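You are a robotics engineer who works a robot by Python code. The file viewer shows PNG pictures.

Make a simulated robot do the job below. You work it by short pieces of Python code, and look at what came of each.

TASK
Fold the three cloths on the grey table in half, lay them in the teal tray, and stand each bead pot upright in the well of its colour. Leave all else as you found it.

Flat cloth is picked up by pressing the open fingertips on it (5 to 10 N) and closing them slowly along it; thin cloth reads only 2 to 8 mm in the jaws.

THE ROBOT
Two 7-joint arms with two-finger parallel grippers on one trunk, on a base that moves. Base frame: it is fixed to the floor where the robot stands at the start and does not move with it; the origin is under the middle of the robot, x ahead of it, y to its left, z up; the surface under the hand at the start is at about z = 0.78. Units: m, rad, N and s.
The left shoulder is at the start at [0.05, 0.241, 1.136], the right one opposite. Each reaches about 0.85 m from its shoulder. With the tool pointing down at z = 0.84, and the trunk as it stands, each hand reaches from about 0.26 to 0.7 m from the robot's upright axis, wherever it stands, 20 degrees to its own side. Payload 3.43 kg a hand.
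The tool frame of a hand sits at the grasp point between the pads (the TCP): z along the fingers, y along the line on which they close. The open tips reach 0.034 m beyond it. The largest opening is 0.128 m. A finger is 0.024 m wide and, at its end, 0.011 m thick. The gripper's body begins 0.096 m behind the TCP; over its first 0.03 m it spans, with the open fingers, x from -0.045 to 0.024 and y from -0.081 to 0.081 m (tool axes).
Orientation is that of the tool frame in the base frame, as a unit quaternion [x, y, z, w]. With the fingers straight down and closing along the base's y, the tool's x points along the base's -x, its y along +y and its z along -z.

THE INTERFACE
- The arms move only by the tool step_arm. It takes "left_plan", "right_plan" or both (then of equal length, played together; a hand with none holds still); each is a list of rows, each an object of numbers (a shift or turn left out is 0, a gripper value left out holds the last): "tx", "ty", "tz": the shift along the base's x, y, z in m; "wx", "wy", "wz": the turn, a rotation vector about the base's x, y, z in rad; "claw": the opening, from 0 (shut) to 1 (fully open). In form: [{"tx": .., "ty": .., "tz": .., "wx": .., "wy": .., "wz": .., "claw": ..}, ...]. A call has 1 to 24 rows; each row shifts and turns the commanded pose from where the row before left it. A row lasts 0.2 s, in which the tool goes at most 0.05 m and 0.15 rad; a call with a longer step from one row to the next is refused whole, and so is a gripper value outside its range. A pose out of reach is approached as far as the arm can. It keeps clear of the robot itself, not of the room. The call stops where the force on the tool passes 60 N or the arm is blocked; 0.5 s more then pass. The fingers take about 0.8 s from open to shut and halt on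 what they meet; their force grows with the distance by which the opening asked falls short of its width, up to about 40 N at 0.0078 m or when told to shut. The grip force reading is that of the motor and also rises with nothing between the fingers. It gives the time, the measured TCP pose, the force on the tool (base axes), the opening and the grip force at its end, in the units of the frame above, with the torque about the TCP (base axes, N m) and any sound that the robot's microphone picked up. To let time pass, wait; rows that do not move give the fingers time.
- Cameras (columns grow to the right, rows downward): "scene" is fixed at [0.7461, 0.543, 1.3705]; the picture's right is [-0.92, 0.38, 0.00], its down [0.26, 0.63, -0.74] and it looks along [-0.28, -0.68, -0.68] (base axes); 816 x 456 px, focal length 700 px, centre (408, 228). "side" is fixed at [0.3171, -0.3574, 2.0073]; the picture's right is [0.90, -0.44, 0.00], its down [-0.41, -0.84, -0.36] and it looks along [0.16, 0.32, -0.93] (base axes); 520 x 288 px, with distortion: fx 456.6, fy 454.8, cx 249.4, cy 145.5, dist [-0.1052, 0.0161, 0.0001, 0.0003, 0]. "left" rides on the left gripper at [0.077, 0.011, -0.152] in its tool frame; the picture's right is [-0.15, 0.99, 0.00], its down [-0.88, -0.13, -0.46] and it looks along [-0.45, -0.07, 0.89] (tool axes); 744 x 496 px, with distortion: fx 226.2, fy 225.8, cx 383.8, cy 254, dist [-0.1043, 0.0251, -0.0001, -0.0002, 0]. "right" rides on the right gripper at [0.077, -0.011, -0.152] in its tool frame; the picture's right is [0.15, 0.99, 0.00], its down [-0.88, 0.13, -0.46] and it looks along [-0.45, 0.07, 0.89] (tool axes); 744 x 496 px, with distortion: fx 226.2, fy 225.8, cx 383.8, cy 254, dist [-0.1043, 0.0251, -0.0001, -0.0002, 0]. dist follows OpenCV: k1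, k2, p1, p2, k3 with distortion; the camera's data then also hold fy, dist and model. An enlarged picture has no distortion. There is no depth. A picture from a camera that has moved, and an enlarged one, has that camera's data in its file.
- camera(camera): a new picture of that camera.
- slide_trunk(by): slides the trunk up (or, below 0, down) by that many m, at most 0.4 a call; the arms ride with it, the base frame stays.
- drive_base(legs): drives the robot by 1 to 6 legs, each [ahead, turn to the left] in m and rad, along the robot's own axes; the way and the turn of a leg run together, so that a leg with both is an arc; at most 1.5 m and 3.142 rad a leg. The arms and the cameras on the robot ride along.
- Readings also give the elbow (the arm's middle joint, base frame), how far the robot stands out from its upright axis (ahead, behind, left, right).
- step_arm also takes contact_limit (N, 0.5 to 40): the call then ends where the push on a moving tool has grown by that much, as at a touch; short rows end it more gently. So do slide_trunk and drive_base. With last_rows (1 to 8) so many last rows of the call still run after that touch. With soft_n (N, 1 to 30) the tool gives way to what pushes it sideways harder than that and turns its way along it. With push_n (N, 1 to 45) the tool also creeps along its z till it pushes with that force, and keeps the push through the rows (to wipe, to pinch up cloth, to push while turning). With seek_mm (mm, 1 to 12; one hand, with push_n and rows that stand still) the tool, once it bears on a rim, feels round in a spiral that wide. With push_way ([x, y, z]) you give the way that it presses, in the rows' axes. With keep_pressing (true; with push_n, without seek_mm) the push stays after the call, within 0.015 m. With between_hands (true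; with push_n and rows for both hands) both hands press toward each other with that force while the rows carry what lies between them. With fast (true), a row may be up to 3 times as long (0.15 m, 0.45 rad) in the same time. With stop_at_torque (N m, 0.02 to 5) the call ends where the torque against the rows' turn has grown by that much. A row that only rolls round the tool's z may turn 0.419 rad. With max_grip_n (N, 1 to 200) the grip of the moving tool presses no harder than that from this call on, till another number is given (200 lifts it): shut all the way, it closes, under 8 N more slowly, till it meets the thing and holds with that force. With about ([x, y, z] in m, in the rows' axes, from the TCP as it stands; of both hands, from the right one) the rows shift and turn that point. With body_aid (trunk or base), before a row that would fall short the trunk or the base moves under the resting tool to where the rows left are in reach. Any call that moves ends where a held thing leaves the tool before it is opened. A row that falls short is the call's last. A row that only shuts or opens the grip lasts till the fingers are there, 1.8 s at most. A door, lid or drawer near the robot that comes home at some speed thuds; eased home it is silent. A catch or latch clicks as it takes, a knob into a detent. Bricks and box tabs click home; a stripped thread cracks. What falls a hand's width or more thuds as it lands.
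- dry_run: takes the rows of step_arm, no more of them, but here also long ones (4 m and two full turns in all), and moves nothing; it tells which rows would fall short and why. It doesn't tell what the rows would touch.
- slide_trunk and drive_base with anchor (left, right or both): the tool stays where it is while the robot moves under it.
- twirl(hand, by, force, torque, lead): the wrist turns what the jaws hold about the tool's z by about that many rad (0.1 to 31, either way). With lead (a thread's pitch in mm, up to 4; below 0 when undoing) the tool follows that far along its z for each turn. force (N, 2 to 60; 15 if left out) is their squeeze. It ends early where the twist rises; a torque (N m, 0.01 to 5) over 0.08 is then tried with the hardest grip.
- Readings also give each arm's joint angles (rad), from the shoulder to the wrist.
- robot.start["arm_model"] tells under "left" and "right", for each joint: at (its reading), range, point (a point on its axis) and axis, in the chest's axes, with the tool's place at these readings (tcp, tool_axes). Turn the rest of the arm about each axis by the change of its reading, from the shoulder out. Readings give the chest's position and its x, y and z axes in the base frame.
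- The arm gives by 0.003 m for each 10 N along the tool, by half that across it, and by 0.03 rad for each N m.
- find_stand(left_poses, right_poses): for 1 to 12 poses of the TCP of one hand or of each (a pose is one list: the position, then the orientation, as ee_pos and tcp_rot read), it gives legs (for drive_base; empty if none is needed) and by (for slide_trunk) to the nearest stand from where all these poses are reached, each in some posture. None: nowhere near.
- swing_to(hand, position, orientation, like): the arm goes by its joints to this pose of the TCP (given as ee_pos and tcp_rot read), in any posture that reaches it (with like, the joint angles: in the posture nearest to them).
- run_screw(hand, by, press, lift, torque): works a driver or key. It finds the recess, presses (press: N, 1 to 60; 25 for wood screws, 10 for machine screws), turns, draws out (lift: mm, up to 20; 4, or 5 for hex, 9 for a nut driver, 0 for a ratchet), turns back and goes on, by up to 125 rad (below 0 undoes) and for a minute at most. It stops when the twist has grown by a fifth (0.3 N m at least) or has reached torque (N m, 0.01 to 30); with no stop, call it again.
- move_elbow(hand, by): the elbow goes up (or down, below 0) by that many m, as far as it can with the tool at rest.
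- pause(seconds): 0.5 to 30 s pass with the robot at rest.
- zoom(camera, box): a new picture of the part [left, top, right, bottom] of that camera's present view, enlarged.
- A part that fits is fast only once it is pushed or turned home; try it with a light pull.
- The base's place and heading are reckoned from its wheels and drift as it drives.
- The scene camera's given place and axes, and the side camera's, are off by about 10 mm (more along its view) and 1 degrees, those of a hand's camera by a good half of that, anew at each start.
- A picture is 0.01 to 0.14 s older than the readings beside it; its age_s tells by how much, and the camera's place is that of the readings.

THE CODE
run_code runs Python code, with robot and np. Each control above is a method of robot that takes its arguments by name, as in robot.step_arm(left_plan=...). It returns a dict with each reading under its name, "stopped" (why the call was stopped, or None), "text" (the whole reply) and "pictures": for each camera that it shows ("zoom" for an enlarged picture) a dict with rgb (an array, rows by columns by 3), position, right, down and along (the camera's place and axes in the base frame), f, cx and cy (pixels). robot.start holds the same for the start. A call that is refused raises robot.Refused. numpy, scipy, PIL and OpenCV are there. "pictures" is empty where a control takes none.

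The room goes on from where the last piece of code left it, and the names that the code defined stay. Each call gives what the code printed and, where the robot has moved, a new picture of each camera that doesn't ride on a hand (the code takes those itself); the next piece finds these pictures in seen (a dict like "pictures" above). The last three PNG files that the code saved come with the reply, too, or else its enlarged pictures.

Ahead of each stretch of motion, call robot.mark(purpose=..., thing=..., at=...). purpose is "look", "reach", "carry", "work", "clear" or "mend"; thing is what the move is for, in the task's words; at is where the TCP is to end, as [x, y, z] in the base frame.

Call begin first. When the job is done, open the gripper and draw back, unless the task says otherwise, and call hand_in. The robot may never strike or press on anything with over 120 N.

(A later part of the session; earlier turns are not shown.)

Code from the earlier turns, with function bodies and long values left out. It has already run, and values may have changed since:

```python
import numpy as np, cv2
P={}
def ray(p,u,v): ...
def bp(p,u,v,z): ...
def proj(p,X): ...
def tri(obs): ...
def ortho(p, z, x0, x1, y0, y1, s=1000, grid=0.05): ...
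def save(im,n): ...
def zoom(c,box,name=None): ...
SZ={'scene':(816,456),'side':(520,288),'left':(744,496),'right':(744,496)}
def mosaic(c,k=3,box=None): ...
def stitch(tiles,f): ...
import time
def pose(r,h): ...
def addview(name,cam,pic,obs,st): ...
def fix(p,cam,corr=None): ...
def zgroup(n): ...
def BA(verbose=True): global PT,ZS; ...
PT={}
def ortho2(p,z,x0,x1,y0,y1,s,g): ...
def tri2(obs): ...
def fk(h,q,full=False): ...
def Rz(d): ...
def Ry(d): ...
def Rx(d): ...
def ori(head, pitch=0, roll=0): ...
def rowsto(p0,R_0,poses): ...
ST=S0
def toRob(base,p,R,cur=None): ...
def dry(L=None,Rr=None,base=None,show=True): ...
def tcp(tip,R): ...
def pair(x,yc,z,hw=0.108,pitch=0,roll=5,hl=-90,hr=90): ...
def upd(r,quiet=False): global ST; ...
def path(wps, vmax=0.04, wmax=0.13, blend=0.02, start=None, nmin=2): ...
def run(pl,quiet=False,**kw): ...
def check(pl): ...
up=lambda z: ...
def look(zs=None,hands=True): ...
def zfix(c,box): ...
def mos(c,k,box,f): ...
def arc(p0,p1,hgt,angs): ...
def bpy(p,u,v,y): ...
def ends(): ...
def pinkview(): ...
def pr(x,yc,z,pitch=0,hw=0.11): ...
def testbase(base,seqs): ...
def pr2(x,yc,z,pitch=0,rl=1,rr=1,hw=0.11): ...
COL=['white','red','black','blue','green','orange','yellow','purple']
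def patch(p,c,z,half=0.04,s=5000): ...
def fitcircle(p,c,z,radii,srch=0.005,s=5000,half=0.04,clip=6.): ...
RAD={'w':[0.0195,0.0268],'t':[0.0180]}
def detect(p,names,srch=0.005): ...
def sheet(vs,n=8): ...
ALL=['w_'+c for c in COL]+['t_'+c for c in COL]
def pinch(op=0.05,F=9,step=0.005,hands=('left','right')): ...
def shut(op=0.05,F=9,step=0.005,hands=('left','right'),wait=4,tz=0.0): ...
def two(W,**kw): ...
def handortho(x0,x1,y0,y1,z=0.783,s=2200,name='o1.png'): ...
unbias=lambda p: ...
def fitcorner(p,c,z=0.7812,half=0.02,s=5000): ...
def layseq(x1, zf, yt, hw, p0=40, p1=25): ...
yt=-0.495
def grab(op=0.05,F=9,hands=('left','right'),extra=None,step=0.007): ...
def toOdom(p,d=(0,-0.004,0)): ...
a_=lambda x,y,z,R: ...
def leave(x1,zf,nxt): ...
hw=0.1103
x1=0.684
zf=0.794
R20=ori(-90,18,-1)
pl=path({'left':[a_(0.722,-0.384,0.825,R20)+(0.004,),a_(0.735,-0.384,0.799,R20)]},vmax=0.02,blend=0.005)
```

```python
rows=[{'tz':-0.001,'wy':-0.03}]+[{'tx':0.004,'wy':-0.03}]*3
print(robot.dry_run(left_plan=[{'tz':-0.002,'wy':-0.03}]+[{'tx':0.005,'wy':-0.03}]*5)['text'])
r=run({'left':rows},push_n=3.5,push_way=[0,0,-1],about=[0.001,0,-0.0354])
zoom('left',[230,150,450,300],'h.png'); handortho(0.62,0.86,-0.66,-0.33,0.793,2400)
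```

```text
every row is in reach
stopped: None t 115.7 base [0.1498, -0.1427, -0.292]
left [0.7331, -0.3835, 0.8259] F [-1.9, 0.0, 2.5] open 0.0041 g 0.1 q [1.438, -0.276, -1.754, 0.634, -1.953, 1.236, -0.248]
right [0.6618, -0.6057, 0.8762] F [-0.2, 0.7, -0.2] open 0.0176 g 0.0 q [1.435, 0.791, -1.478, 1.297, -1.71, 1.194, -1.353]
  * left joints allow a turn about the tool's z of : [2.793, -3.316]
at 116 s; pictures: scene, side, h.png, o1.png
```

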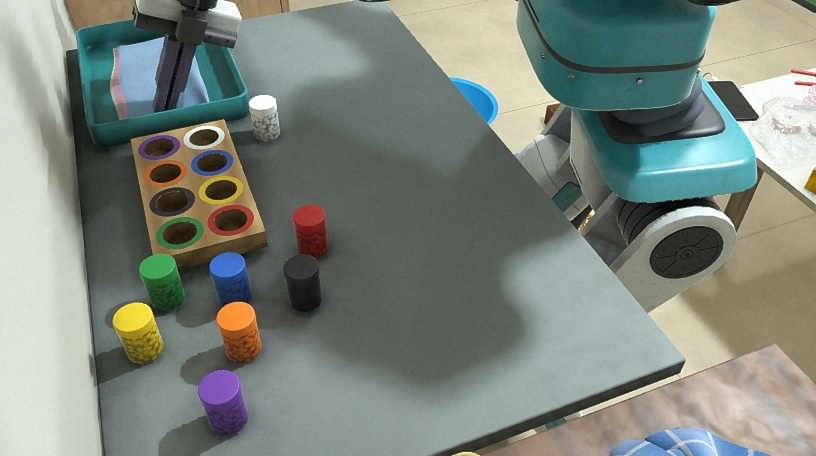

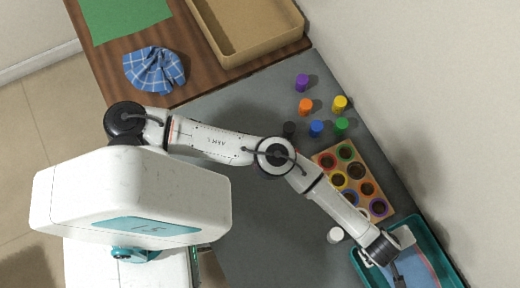

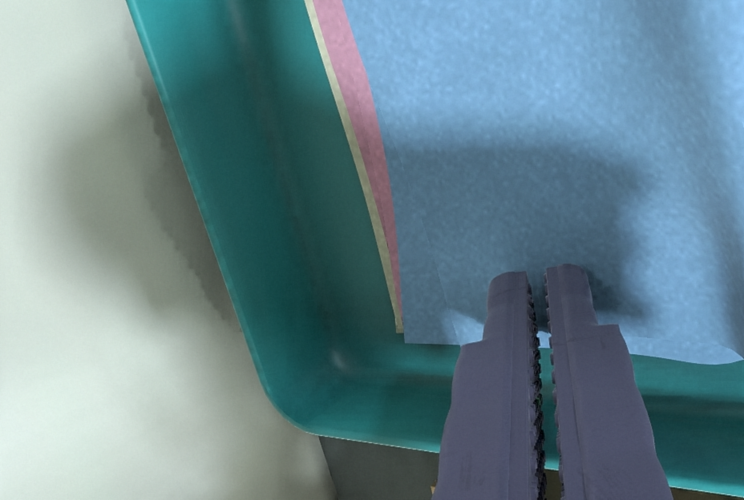

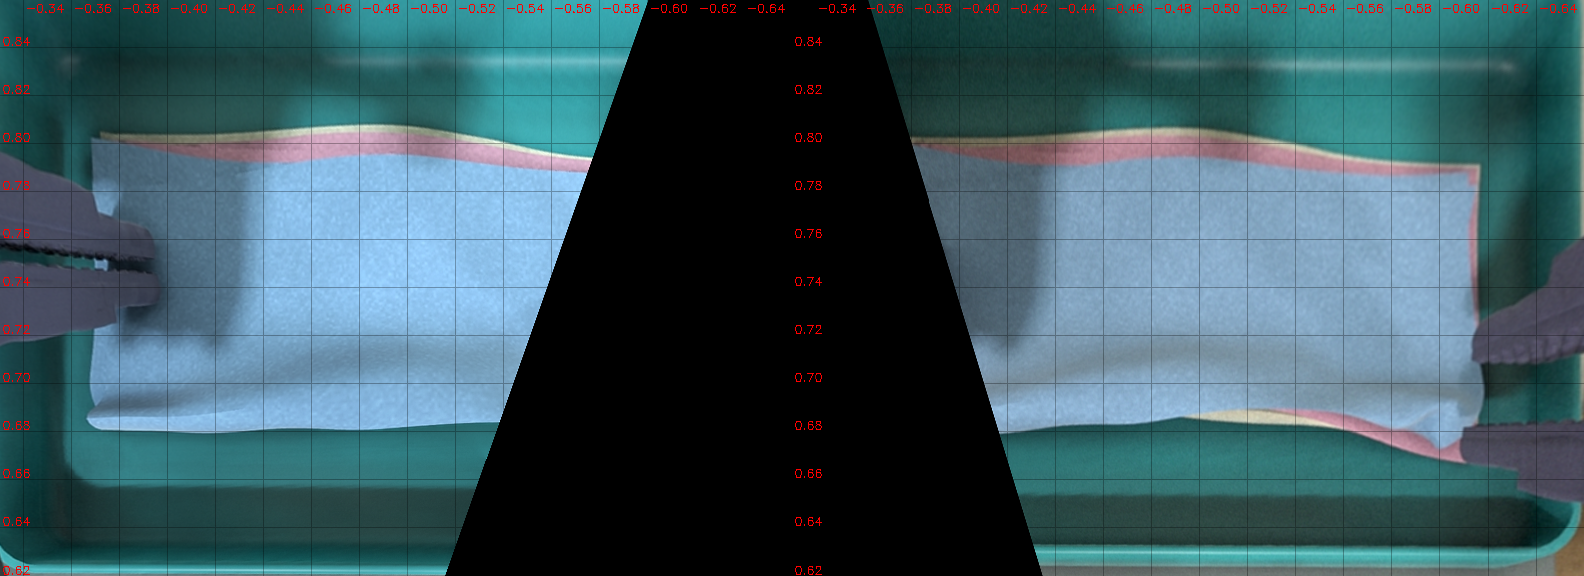

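```python
RP=ori(0,25,0)
OD={n:PT[n]+[0,-0.0042,0] for n in ALL}
GZ=0.828
def pp(xy,dz=0.0,op=None):
    return (np.array([xy[0],xy[1],GZ+dz])-0.016*RP[:,2],RP,op)
W=[(pose(ST,'left')[0]+up(0.07),pose(ST,'left')[1])]
for c in ['white','purple','orange','yellow']: W+=[pp(OD['t_'+c],0.05)[:2],pp(OD['t_'+c])[:2],pp(OD['w_'+c],0.07)[:2],pp(OD['w_'+c],0.004)[:2]]
dry(W)
W=W[:1]
for c in ['blue','black','green','red']: W+=[pp(OD['t_'+c],0.05)[:2],pp(OD['t_'+c])[:2],pp(OD['w_'+c],0.07)[:2],pp(OD['w_'+c],0.004)[:2]]
dry(W)
pL,RLc=pose(ST,'left'); pR,RRc=pose(ST,'right')
rest=(np.array([0.47,-0.58,0.96]),ori(90,0,0),0.05)
robot.mark(purpose='clear',thing='blue cloth',at=(pL+[-0.015,0,0.06]).round(3).tolist())
pl=path({'left':[(pL+[-0.012,0,0.06],RLc,0.01)],'right':[(pR+[-0.04,0,0.05],ori(90,15,1),0.025)]},vmax=0.03)
pl_ok=check(pl)
if pl_ok:
    r=run(pl,quiet=True)
    handortho(0.62,0.86,-0.66,-0.33,0.793,2400)
    pl=path({'left':[pp(OD['t_white'],0.05,0.052)],'right':[rest]})
    if check(pl):
        robot.mark(purpose='reach',thing='white bead pot',at=pp(OD['t_white'])[0].round(3).tolist())
        r=run(pl)
        save(robot.camera(camera='left')['pictures']['left']['rgb'],'h.png')
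```

```text
every row is in reach
every row is in reach
4 rows: every row is in reach
14 rows: every row is in reach
stopped: None t 120.6 base [0.1498, -0.1426, -0.292]
left [0.6107, -0.2957, 0.8927] F [1.0, -0.9, -0.2] open 0.0506 g 0.1 q [1.48, 0.119, -1.566, 1.639, -2.08, 1.681, 1.796]
right [0.4701, -0.5793, 0.96] F [0.0, 0.5, -0.2] open 0.0506 g 0.1 q [1.656, 1.105, -1.489, 1.852, -1.496, 1.717, -1.114]
  * left joints allow a turn about the tool's z of : [4.887, -1.396]
  * right joints allow a turn about the tool's z of : [4.014, -1.745]
at 121 s; pictures: scene, side, o1.png, h.png
```

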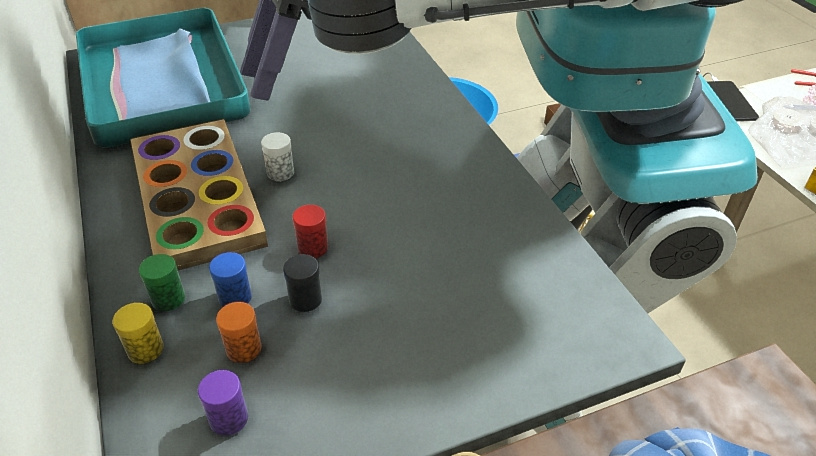

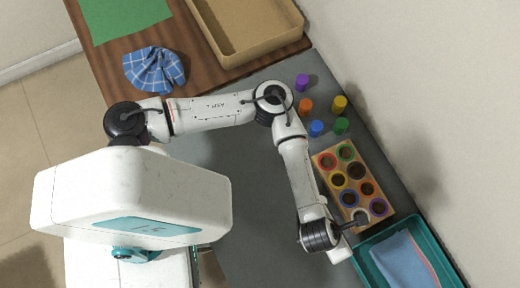

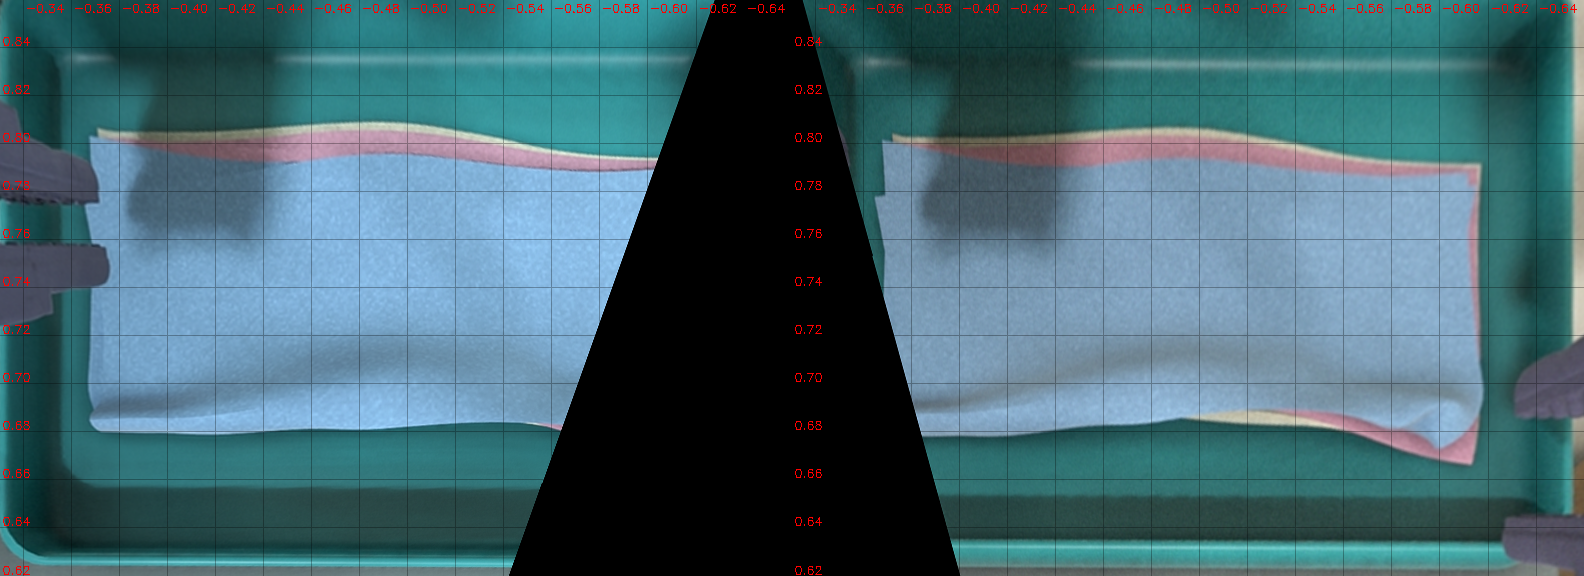

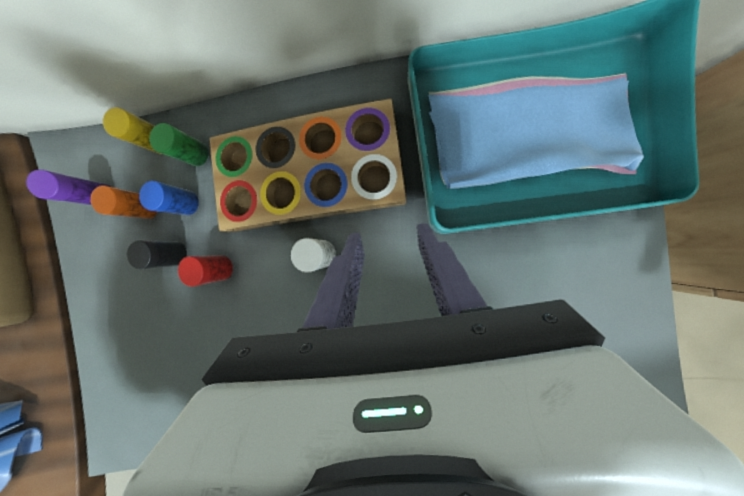

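```python
print(r['text'])
def findpx(c,X,half=34):
    p=fix(robot.camera(camera=c)['pictures'][c],c); u,v=proj(p,X)[0]; W_,H_=SZ[c]
    return p,u,v
La=mos('left',3,[0,60,480,310],680.)
Sa=toOdom(mos('scene',3,[90,90,360,450],2100.),(0,-0.0042,0))
X0=bp(Sa,*proj(Sa,bp(toOdom(fix(P['scene'],'scene'),(0,-0.0042,0)),276.5,141,0.834))[0],0.834); print('white guess',X0)
OD['t_white']=X0
def measure(p,names,srch=0.005,show=True,zs=None):
    out={};vs=[]
    for n in names:
        X,sc,vis=fitcircle(p,OD[n],OD[n][2],RAD[n[0]],srch); out[n]=(X,sc)
        vs.append(cv2.resize(vis,(200,200),interpolation=cv2.INTER_AREA))
        if show: print(n,((X-OD[n])[:2]*1000).round(1),round(float(sc),2),end=' | ')
    if show: print()
    return out,vs
mS,v1=measure(Sa,ALL); mL,v2=measure(La,ALL)
save(sheet(v1+v2),'o1.png')
zoom('scene',[235,110,325,195],'z.png');
```

```text
time: 120.6
left_ee_pos: [0.6107, -0.2957, 0.8927]
left_tcp_rot: [0.977, 0.001, 0.214, -0.003]
left_ft_force: [1.0, -0.9, -0.2]
left_ft_torque: [0.21, 0.11, 0.15]
left_opening: 0.0506
left_gripper_force: 0.1
left_joint angles: [1.48, 0.119, -1.566, 1.639, -2.08, 1.681, 1.796]
left_elbow: [0.566, -0.001, 1.109]
right_ee_pos: [0.4701, -0.5793, 0.96]
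right_tcp_rot: [0.708, 0.706, -0.004, 0.002]
right_ft_force: [0.0, 0.5, -0.2]
right_ft_torque: [0.01, -0.06, -0.17]
right_opening: 0.0506
right_gripper_force: 0.1
right_joint angles: [1.656, 1.105, -1.489, 1.852, -1.496, 1.717, -1.114]
right_elbow: [0.195, -0.69, 1.152]
left joints allow a turn about the tool's z of: [4.887, -1.396]
right joints allow a turn about the tool's z of: [4.014, -1.745]
trunk travel left (down, up): [-0.309, 0.092]
robot x, y, heading: [0.1498, -0.1426, -0.292]
stands out: [0.52, 0.28, 0.31, 0.57]
chest position: [0.1473, -0.1427, 1.1366]
chest axes: [[0.9559, -0.2937, 0.0001], [0.2937, 0.9559, 0.0], [0.0, 0.0, 1.0]]
white guess [ 0.62162896 -0.20180778  0.834     ]
w_white [-0.  -0.1] 3.65 | w_red [ 0.1 -0.1] 2.96 | w_black [-0.  -0.2] 2.77 | w_blue [ 0.  -0.3] 2.83 | w_green [ 0. -0.] 2.87 | w_orange [ 0.1 -0.2] 2.7 | w_yellow [ 0.  -0.2] 3.09 | w_purple [ 0.  -0.4] 2.78 | t_white [ 0.5 -1.1] 2.87 | t_red [ 0.2 -0.1] 2.7 | t_black [ 0.  -0.8] 2.41 | t_blue [-0.1  0.1] 3.03 | t_green [0.1 0.1] 2.37 | t_orange [-0.1 -0.1] 2.81 | t_yellow [-0.  0.] 2.82 | t_purple [-0.1 -0. ] 3.04 | 
w_white [1.2 1.3] 3.57 | w_red [1.9 1.3] 2.84 | w_black [1.6 1. ] 2.63 | w_blue [1.4 1.3] 2.91 | w_green [2.  1.1] 2.71 | w_orange [1.6 1.2] 2.6 | w_yellow [1.6 1.3] 2.93 | w_purple [1.2 1.1] 2.86 | t_white [1.9 0.4] 2.71 | t_red [2.1 1.1] 2.66 | t_black [2.  1.1] 2.46 | t_blue [1.6 1.4] 2.63 | t_green [2.7 1.8] 1.93 | t_orange [2.4 1.1] 2.31 | t_yellow [2.2 1.3] 2.21 | t_purple [2.8 2.1] 2.47 |
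at 121 s; pictures: o1.png, z.png
```

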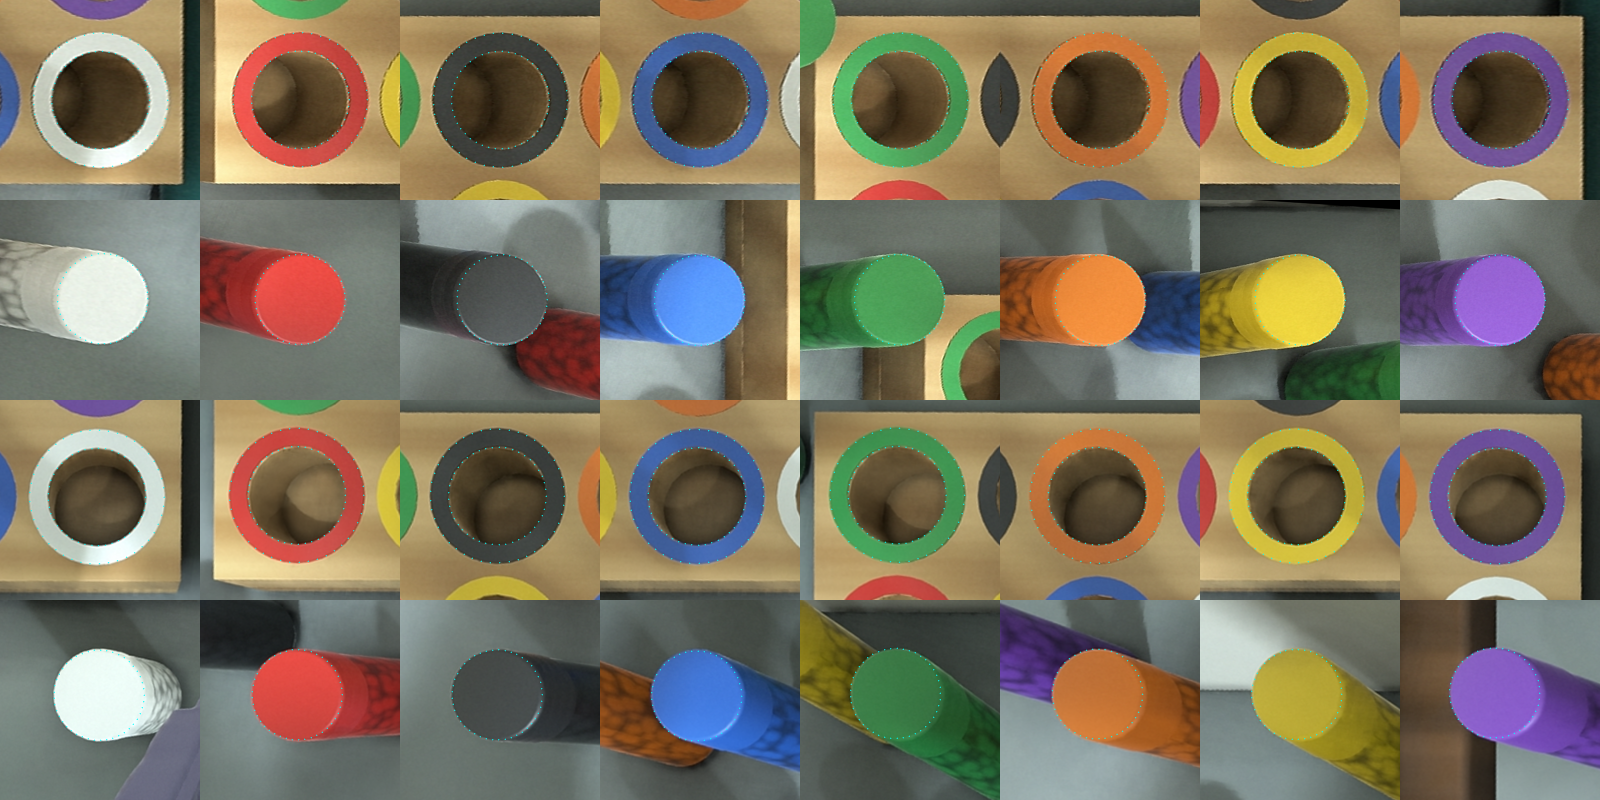

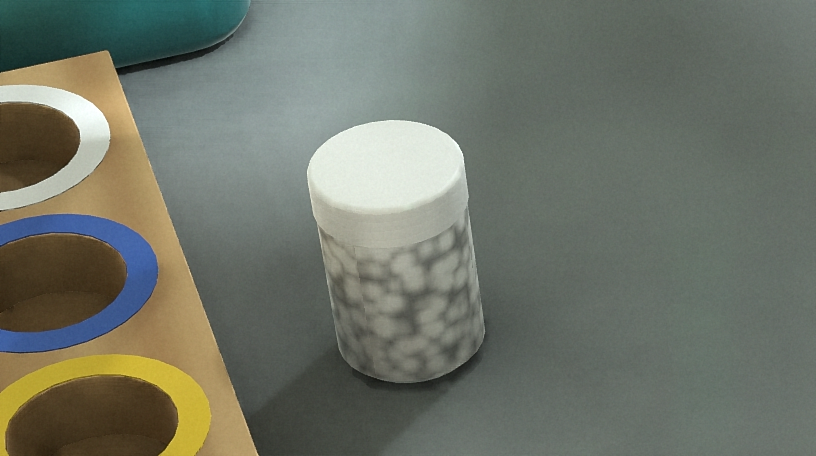

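```python
OD['t_white']=mS['t_white'][0]
for n in ALL: OD[n]=OD[n]+[0.001,0.0007,0]
def view(c,pts,pad=34):
    p=fix(robot.camera(camera=c)['pictures'][c],c); uv=proj(p,np.array(pts)); W_,H_=SZ[c]
    b=[max(0,uv[:,0].min()-pad),max(0,uv[:,1].min()-pad),min(W_,uv[:,0].max()+pad),min(H_,uv[:,1].max()+pad)]
    return zfix(c,[int(x) for x in b])
def scene_pot(c,srch=0.006):
    p=fix(P['scene'],'scene'); X=OD['t_'+c]-[0.001,-0.0035,0]; u,v=proj(p,X)[0]
    q=toOdom(zfix('scene',[int(max(0,u-60)),int(max(0,v-45)),int(u+60),int(min(456,v+45))]),(0.001,-0.0035,0))
    return fitcircle(q,OD['t_'+c],OD['t_'+c][2],RAD['t'],srch)
def hover_check(c):
    n='t_'+c; q=view('left',[OD[n]],45)
    X,sc,vis=fitcircle(q,OD[n],OD[n][2],RAD['t'],0.006)
    print(c,'pot off',((X-OD[n])[:2]*1000).round(1),round(float(sc),2)); return X,sc,vis
def take(c,X):
    r=run(path({'left':[pp(X)]},vmax=0.022),quiet=True)
    if r['stopped']: print('STOP',r['stopped']); return None
    r=run({'left':[{'claw':0.0}]},quiet=True,max_grip_n=12)
    print('grip',r['left_opening'],r['left_gripper_force'],r['left_ee_pos'],r['left_ft_force'],r['stopped'])
    return r
c='white'
robot.mark(purpose='reach',thing='white bead pot',at=pp(OD['t_white'])[0].round(3).tolist())
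r=run(path({'left':[pp(OD['t_'+c],0.046,0.052)]}),quiet=True)
X,sc,vis=hover_check(c); save(vis,'o1.png')
if sc>1.8 and np.linalg.norm((X-OD['t_'+c])[:2])<0.004:
    r=take(c,(X+OD['t_'+c])/2)
    zoom('scene',[235,110,325,195],'z.png'); zoom('left',[300,190,480,330],'h.png')
```

```text
white pot off [0.3 0.5] 3.28
grip 0.0355 9.5 [0.6168, -0.2027, 0.8425] [-0.9, -0.4, -0.8] None
at 125 s; pictures: scene, side, o1.png, z.png, h.png
```

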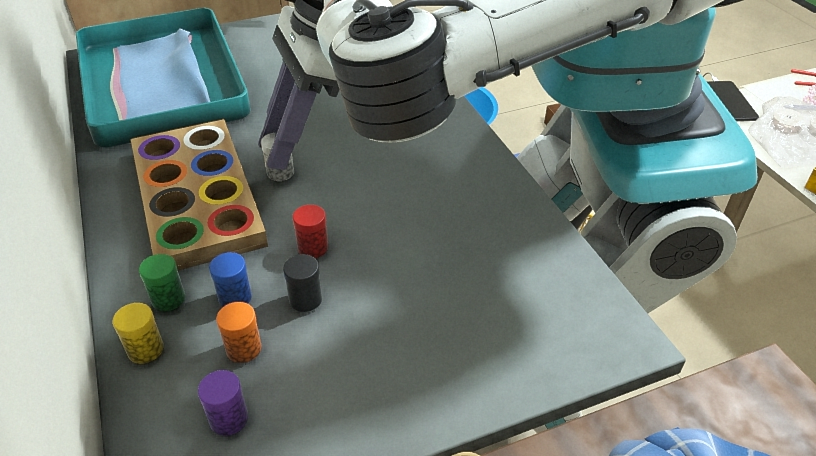

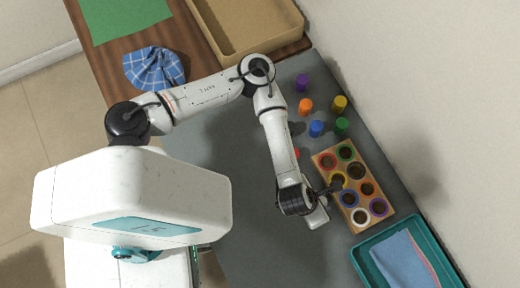

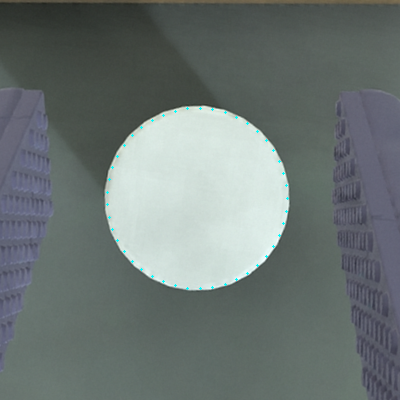

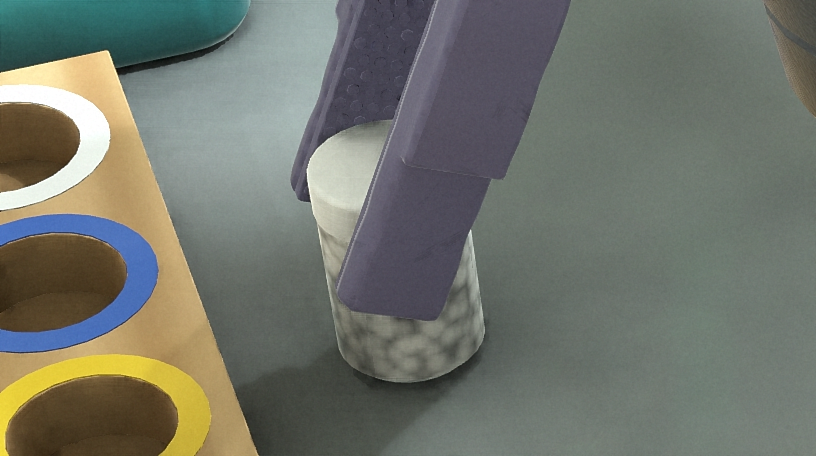

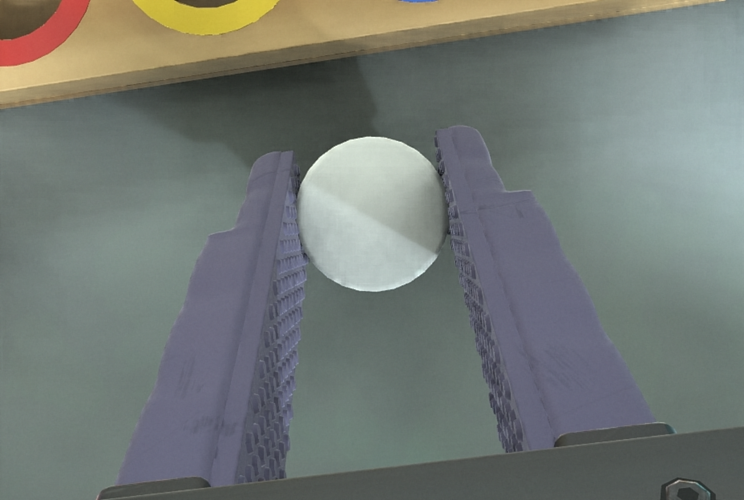

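```python
def padpt():
    p,R=pose(ST,'left'); return p+0.016*R[:,2]
def carry(c,lift):
    g=padpt(); w=OD['w_'+c]
    d=(w-g)[:2]; L=np.linalg.norm(d); u=d/L
    wp=[pp(g,lift-0.012),pp(g[:2]+u*min(0.03,L/3),lift),pp(w[:2]-u*min(0.02,L/3),lift),pp(w,lift-0.012)] if lift>0.05 else [pp(g,0.036),pp(g[:2]+u*L/2,0.042),pp(w,0.040)]
    wp.append(pp(w,0.033))
    pl=path({'left':wp},vmax=0.035,blend=0.004)
    if not check(pl): return None
    robot.mark(purpose='carry',thing=c+' bead pot',at=pp(w,0.005)[0].round(3).tolist())
    r=run(pl,quiet=True); print('carry',r['stopped'],r['left_opening'],r['left_ft_force']); return r
DONE=[]
def align(c,ztop0=0.8341):
    g=padpt(); zt=ztop0+g[2]-GZ0
    free=[k for k in COL if k not in DONE and k!=c]
    q=view('left',[g+up(0.006)],40)
    Xp,sc,vis=fitcircle(q,g,zt,RAD['t'],0.006); vs=[cv2.resize(vis,(200,200),interpolation=cv2.INTER_AREA)]
    print('pot top vs pad point',((Xp-g)[:2]*1000).round(1),round(float(sc),2))
    ds=[]
    free=sorted(free,key=lambda k:np.linalg.norm(OD['w_'+k]-OD['w_'+c]))[:4]
    for k in free:
        n='w_'+k; q=view('left',[OD[n]],42); X,s,vis=fitcircle(q,OD[n],OD[n][2],RAD['w'],0.005)
        vs.append(cv2.resize(vis,(200,200),interpolation=cv2.INTER_AREA)); print('  ',n,((X-OD[n])[:2]*1000).round(1),round(float(s),2))
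        if s>2.2: ds.append((X-OD[n])[:2])
    return Xp,ds,vs
GZ0=padpt()[2]
r=carry('white',0.04)
Xp,ds,vs=align('white'); save(np.hstack(vs),'o1.png')
print('shift needed',((OD['w_white'][:2]+np.median(ds,0)-Xp[:2])*1000).round(1))
zoom('scene',[160,70,260,170],'z.png');
```

```text
6 rows: every row is in reach
carry None 0.0355 [0.5, -1.1, -2.3]
pot top vs pad point [0.3 0.2] 2.63
   w_purple [0.  0.7] 2.92
   w_blue [0.2 1.1] 2.15
   w_orange [0.3 0.8] 2.75
   w_yellow [0.3 1. ] 3.0
shift needed [0.4 0.5]
at 126 s; pictures: scene, side, o1.png, z.png
```

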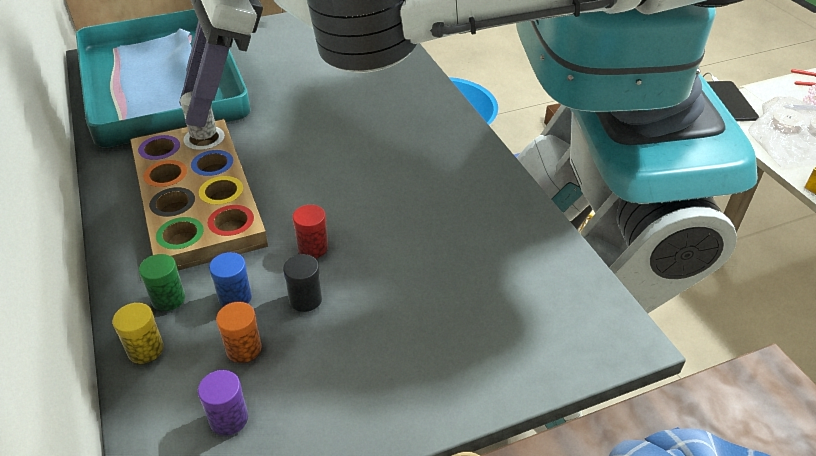

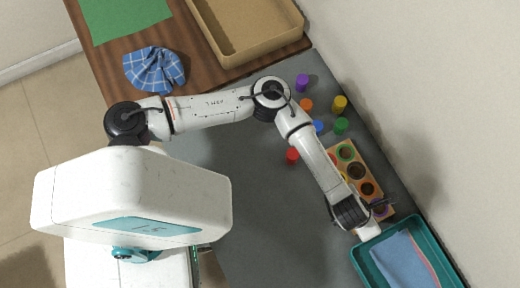

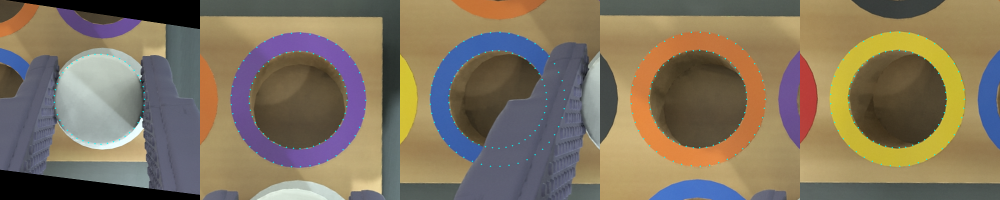

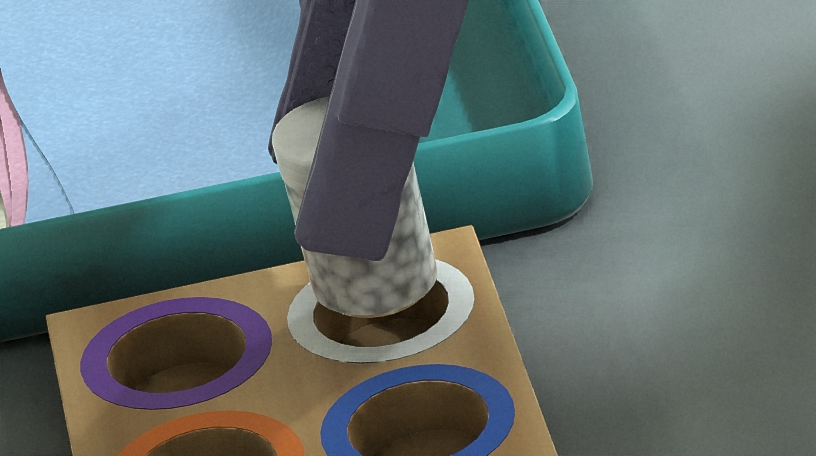

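```python
def insert(c,shift,dz_end):
    g=padpt(); dz=g[2]-GZ0; tot=dz-dz_end
    rows=[{'tx':float(shift[0]),'ty':float(shift[1]),'tz':-0.004}]
    n=4; rows+=[{'tz':float(-(tot-0.004)/n)}]*n
    r=run({'left':rows},quiet=True,contact_limit=6)
    print('insert',r['stopped'],'dz',round(padpt()[2]-GZ0,4),'F',r['left_ft_force'],r['left_opening']); return r
r=insert('white',OD['w_white'][:2]+np.median(ds,0)-Xp[:2],0.002)
zoom('scene',[160,70,260,170],'z.png');
```

```text
insert stopped in row 5 (left hand): the force on the tool changed by as much as was asked; the commanded pose now lies on the row's line, as far along as the tool got dz 0.0078 F [1.3, -1.9, 0.2] 0.0355
at 128 s; pictures: scene, side, z.png
```

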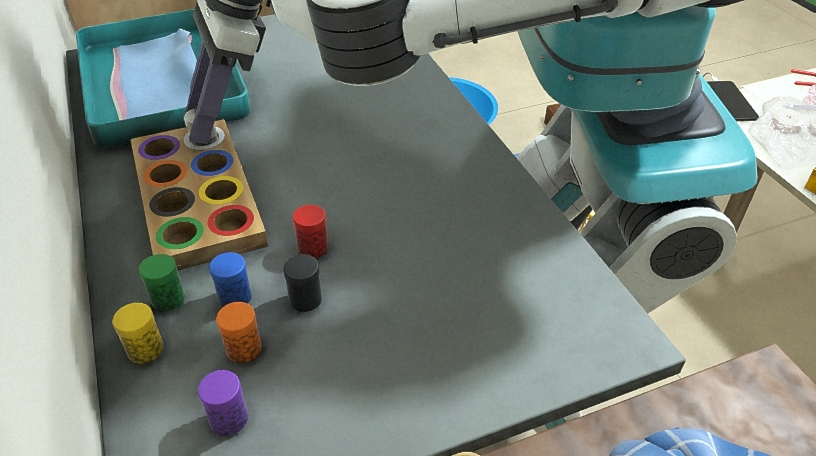

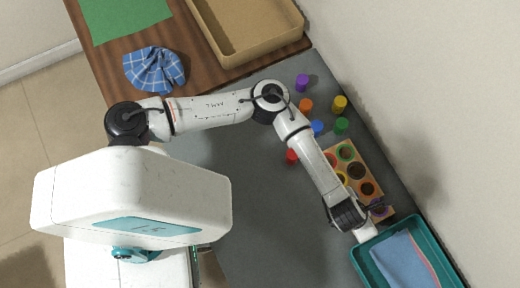

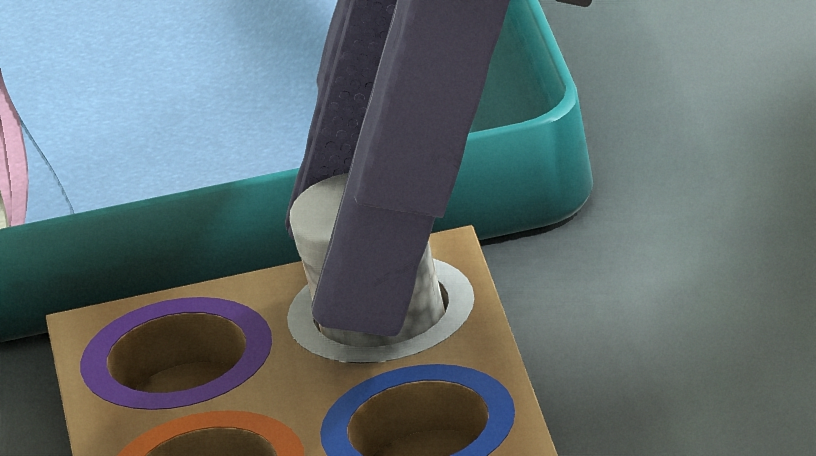

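```python
def release_and_reach(prev,c):
    g=padpt()
    robot.mark(purpose='clear',thing=prev+' bead pot',at=pp(g,0.052)[0].round(3).tolist())
    r=run({'left':[{'claw':0.044/0.128}]},quiet=True); DONE.append(prev)
    r=run(path({'left':[pp(g,0.05)]},vmax=0.03),quiet=True)
    if c is None or r['stopped']: print(r['stopped']); return r
    X,sc,vis=scene_pot(c); print(c,'by scene',((X-OD['t_'+c])[:2]*1000).round(1),round(float(sc),2))
    t=OD['t_'+c]; mid=(g[:2]+t[:2])/2
    pl=path({'left':[pp(mid,0.06,0.05),pp(t,0.048,0.05)]},vmax=0.042,blend=0.02)
    if not check(pl): return None
    robot.mark(purpose='reach',thing=c+' bead pot',at=pp(t)[0].round(3).tolist())
    return run(pl,quiet=True)
def fetch(prev,c,lift=0.072):
    global GZ0,Xp,ds
    r=release_and_reach(prev,c)
    if r is None or r['stopped']: print('halt',r and r['stopped']); return False
    X,sc,vis=hover_check(c); vs=[cv2.resize(vis,(200,200),interpolation=cv2.INTER_AREA)]
    if sc<1.8 or np.linalg.norm((X-OD['t_'+c])[:2])>0.004:
        save(vis,'o1.png'); save(robot.camera(camera='left')['pictures']['left']['rgb'],'h.png'); print('pot not as expected'); return False
    r=take(c,X-[0.0002,0.0002,0])
    if r is None or not 0.033<r['left_opening']<0.038: return False
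    GZ0=padpt()[2]
    r=carry(c,lift)
    if r is None or r['stopped']: return False
    Xp,ds,v=align(c); save(np.hstack(vs+v),'o1.png')
    return True
if fetch('white','purple'):
    shift=OD['w_purple'][:2]+np.median(ds,0)-Xp[:2]; print('shift',(shift*1000).round(1))
    zoom('scene',[110,80,260,190],'z.png')
```

```text
purple by scene [-0. -0.] 3.1
12 rows: every row is in reach
purple pot off [0.  0.2] 2.63
grip 0.0356 10.0 [0.7547, 0.1403, 0.8424] [0.0, 0.1, -1.1] None
16 rows: every row is in reach
carry None 0.0356 [1.3, -1.2, 0.8]
pot top vs pad point [1.4 0.8] 2.35
   w_orange [0.1 1.3] 1.94
   w_blue [0.3 0.7] 0.92
   w_black [0.1 0.8] 2.84
   w_yellow [0.1 1.3] 2.87
shift [-1.7  0.1]
at 139 s; pictures: scene, side, o1.png, z.png
```

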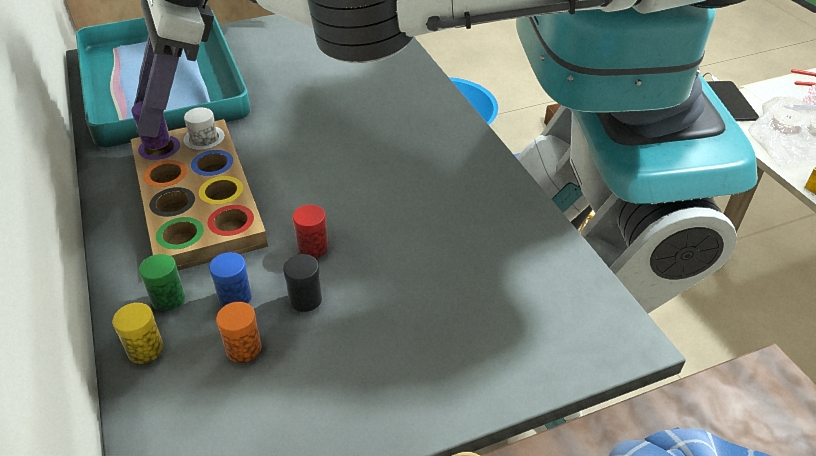

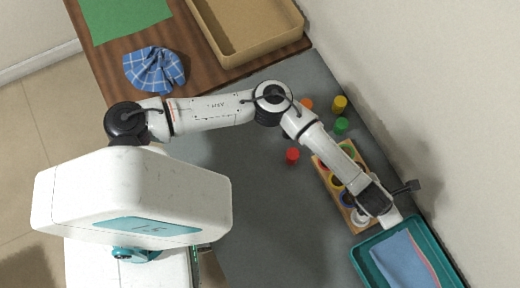

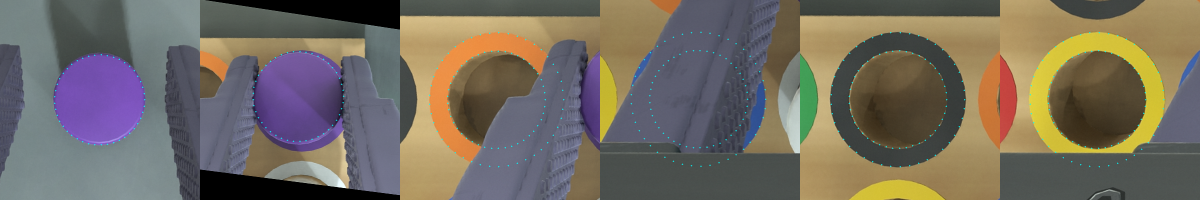

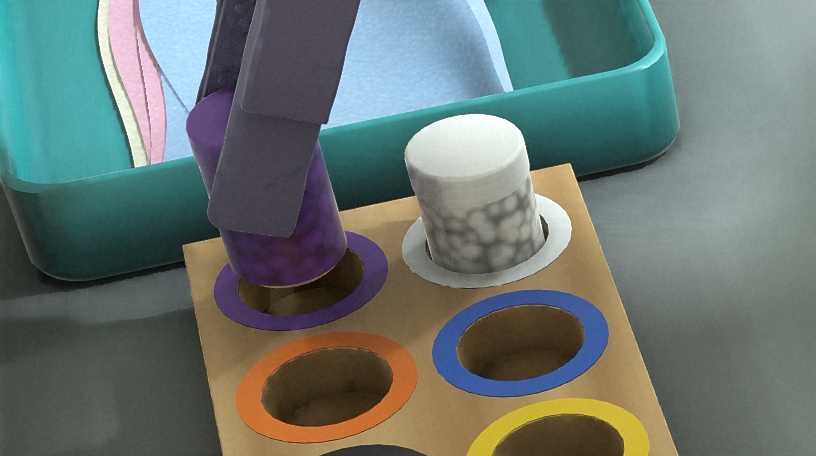

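```python
shift=OD['w_purple'][:2]+np.median(ds,0)-(padpt()[:2]+[0.0003,0.0003]); print(shift*1000)
r=insert('purple',shift,0.0055)
for k in COL: OD['w_'+k]=OD['w_'+k]+[0.0,0.0006,0]
def seated(): return padpt()[2]-GZ0<0.0095
def wells_off(c):
    free=[k for k in COL if k not in DONE and k!=c]; ds=[];vs=[]
    for k in sorted(free,key=lambda k:np.linalg.norm(OD['w_'+k]-OD['w_'+c]))[:4]:
        n='w_'+k; q=view('left',[OD[n]],42); X,s,vis=fitcircle(q,OD[n],OD[n][2],RAD['w'],0.005)
        vs.append(cv2.resize(vis,(200,200),interpolation=cv2.INTER_AREA)); print('  ',n,((X-OD[n])[:2]*1000).round(1),round(float(s),2),end='')
        if s>2.3: ds.append((X-OD[n])[:2])
    print(); return ds,vs
WOFF=np.array([0.0001,0.0004])
def fetch(prev,c,lift=0.072):
    global GZ0,WOFF,shift
    r=release_and_reach(prev,c)
    if r is None or r['stopped']: print('halt',r and r['stopped']); return False
    X,sc,vis=hover_check(c); vs=[cv2.resize(vis,(200,200),interpolation=cv2.INTER_AREA)]
    if sc<1.8 or np.linalg.norm((X-OD['t_'+c])[:2])>0.004:
        save(vis,'o1.png'); save(robot.camera(camera='left')['pictures']['left']['rgb'],'h.png'); print('pot not as expected'); return False
    # rack still in place?
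    q=view('left',[OD['w_'+c]],30) if False else None
    r=take(c,X-[0.0002,0.0002,0])
    if r is None or not 0.033<r['left_opening']<0.038: return False
    g=padpt(); GZ0=g[2]
    Xp,sc,vis=fitcircle(view('left',[g+up(0.006)],40),g,0.8341,RAD['t'],0.004); vs.append(cv2.resize(vis,(200,200),interpolation=cv2.INTER_AREA))
    off=(Xp-g)[:2]; print('in grip',(off*1000).round(1),round(float(sc),2))
    r=carry(c,lift)
    if r is None or r['stopped']: return False
    ds,v=wells_off(c); save(np.hstack(vs+v),'o1.png')
    if ds: WOFF=np.median(ds,0)
    shift=OD['w_'+c][:2]+WOFF-(padpt()[:2]+off); print('shift',(shift*1000).round(1))
    zoom('scene',[110,100,290,260],'z0.png')
    return len(ds)>0 and np.linalg.norm(shift)<0.003
if seated() and fetch('purple','orange'):
    r=insert('orange',shift,0.0055)
zoom('scene',[110,100,290,260],'z.png');
```

```text
[-0.60575163  0.58654426]
insert None dz 0.0079 F [-1.3, -1.5, 2.8] 0.0356
orange by scene [-0.1 -0. ] 2.78
10 rows: every row is in reach
orange pot off [ 0.1 -0. ] 3.02
grip 0.0355 10.5 [0.7247, 0.0648, 0.8432] [-0.1, -0.9, -0.1] None
in grip [0.6 1.1] 2.69
13 rows: every row is in reach
carry None 0.0355 [1.1, -0.1, -1.7]
   w_blue [-0.1  0.2] 3.01   w_black [0.1 0. ] 2.12   w_yellow [ 4.6 -4.3] 1.0   w_green [ 0.3 -0. ] 3.1
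shift [-0.7 -0.6]
insert stopped in row 5 (left hand): the force on the tool changed by as much as was asked; the commanded pose now lies on the row's line, as far along as the tool got dz 0.0079 F [1.8, -0.7, 1.4] 0.0355
at 153 s; pictures: scene, side, o1.png, z0.png, z.png
```

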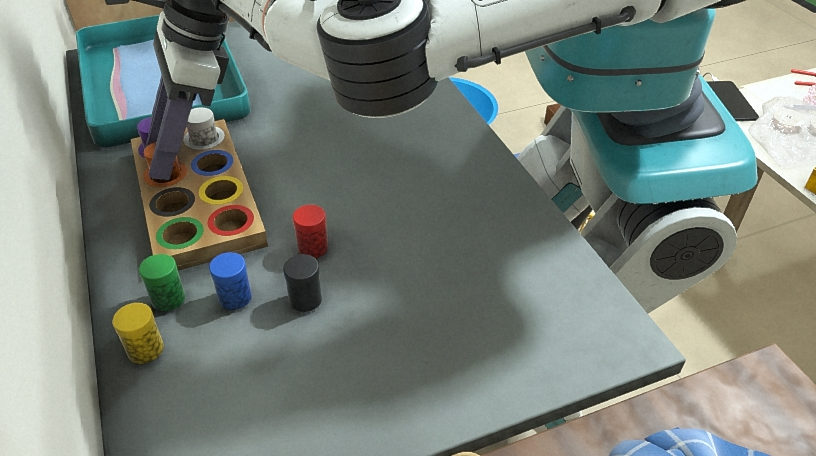

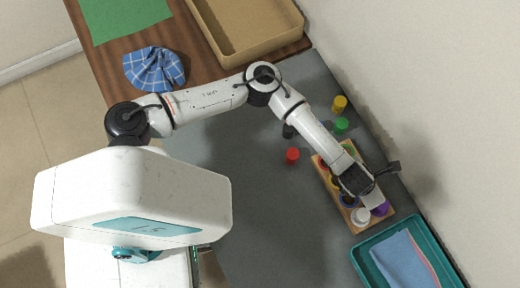

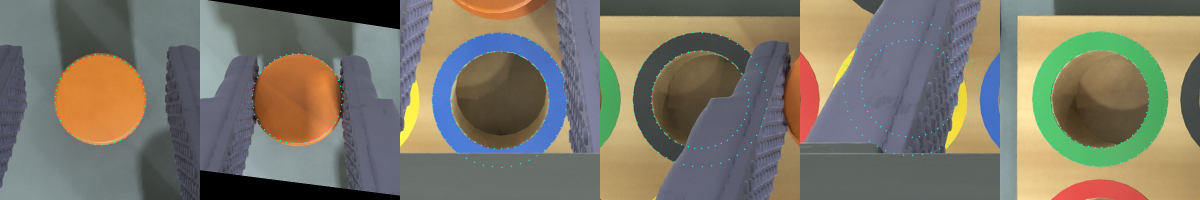

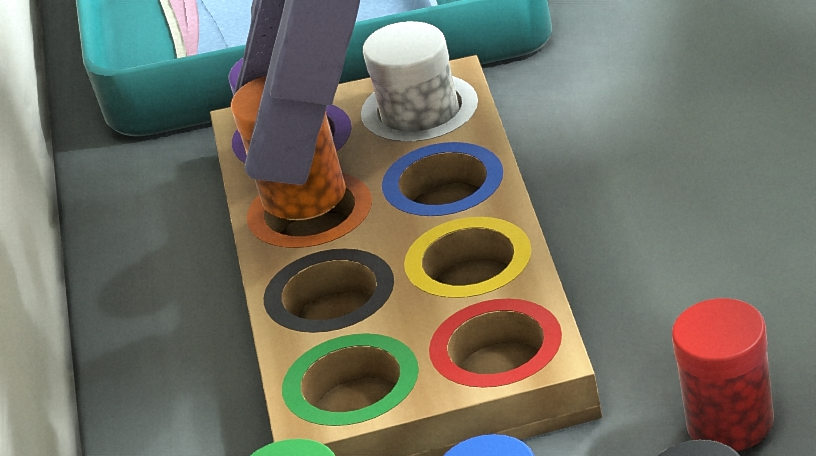

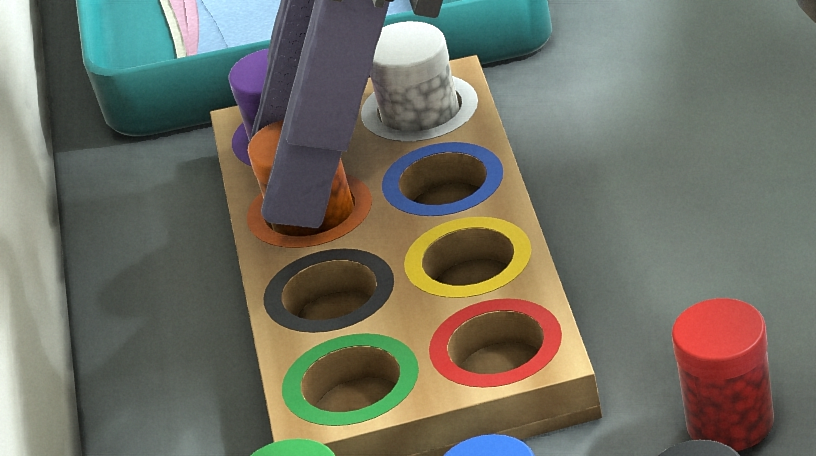

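```python
ok=seated()
for prev,c,lift in (('orange','blue',0.04),('blue','black',0.04)):
    if ok: ok=fetch(prev,c,lift)
    if ok: r=insert(c,shift,0.006); ok=seated()
    print('---',c,ok)
zoom('scene',[110,100,290,260],'z.png');
```

```text
blue by scene [-0.1  0.1] 3.12
7 rows: every row is in reach
blue pot off [0.  0.3] 2.83
grip 0.0355 10.9 [0.7185, -0.0073, 0.8418] [1.0, 0.0, -0.8] None
in grip [0.3 0.5] 2.48
9 rows: every row is in reach
carry None 0.0355 [1.7, -1.3, -0.7]
   w_yellow [0.8 0.6] 2.14   w_black [0.9 0. ] 2.45   w_red [1.  0.4] 2.73   w_green [1.2 0.3] 2.76
shift [0.6 0.2]
insert None dz 0.0079 F [0.2, -0.1, 4.4] 0.0355
--- blue True
black by scene [ 0.  -0.7] 2.5
8 rows: every row is in reach
black pot off [ 0.8 -0.2] 2.56
grip 0.0356 9.1 [0.6476, 0.0245, 0.8421] [0.9, 0.0, -0.9] None
in grip [0.1 0.9] 2.53
9 rows: every row is in reach
carry None 0.0356 [1.2, -1.6, -1.6]
   w_green [0.4 0.3] 2.03   w_yellow [0.  0.3] 2.91   w_red [0.6 0. ] 0.92
shift [-0.1 -0.4]
insert None dz 0.0079 F [0.6, -0.8, 2.3] 0.0356
--- black True
at 174 s; pictures: scene, side, o1.png, z0.png, z.png
```

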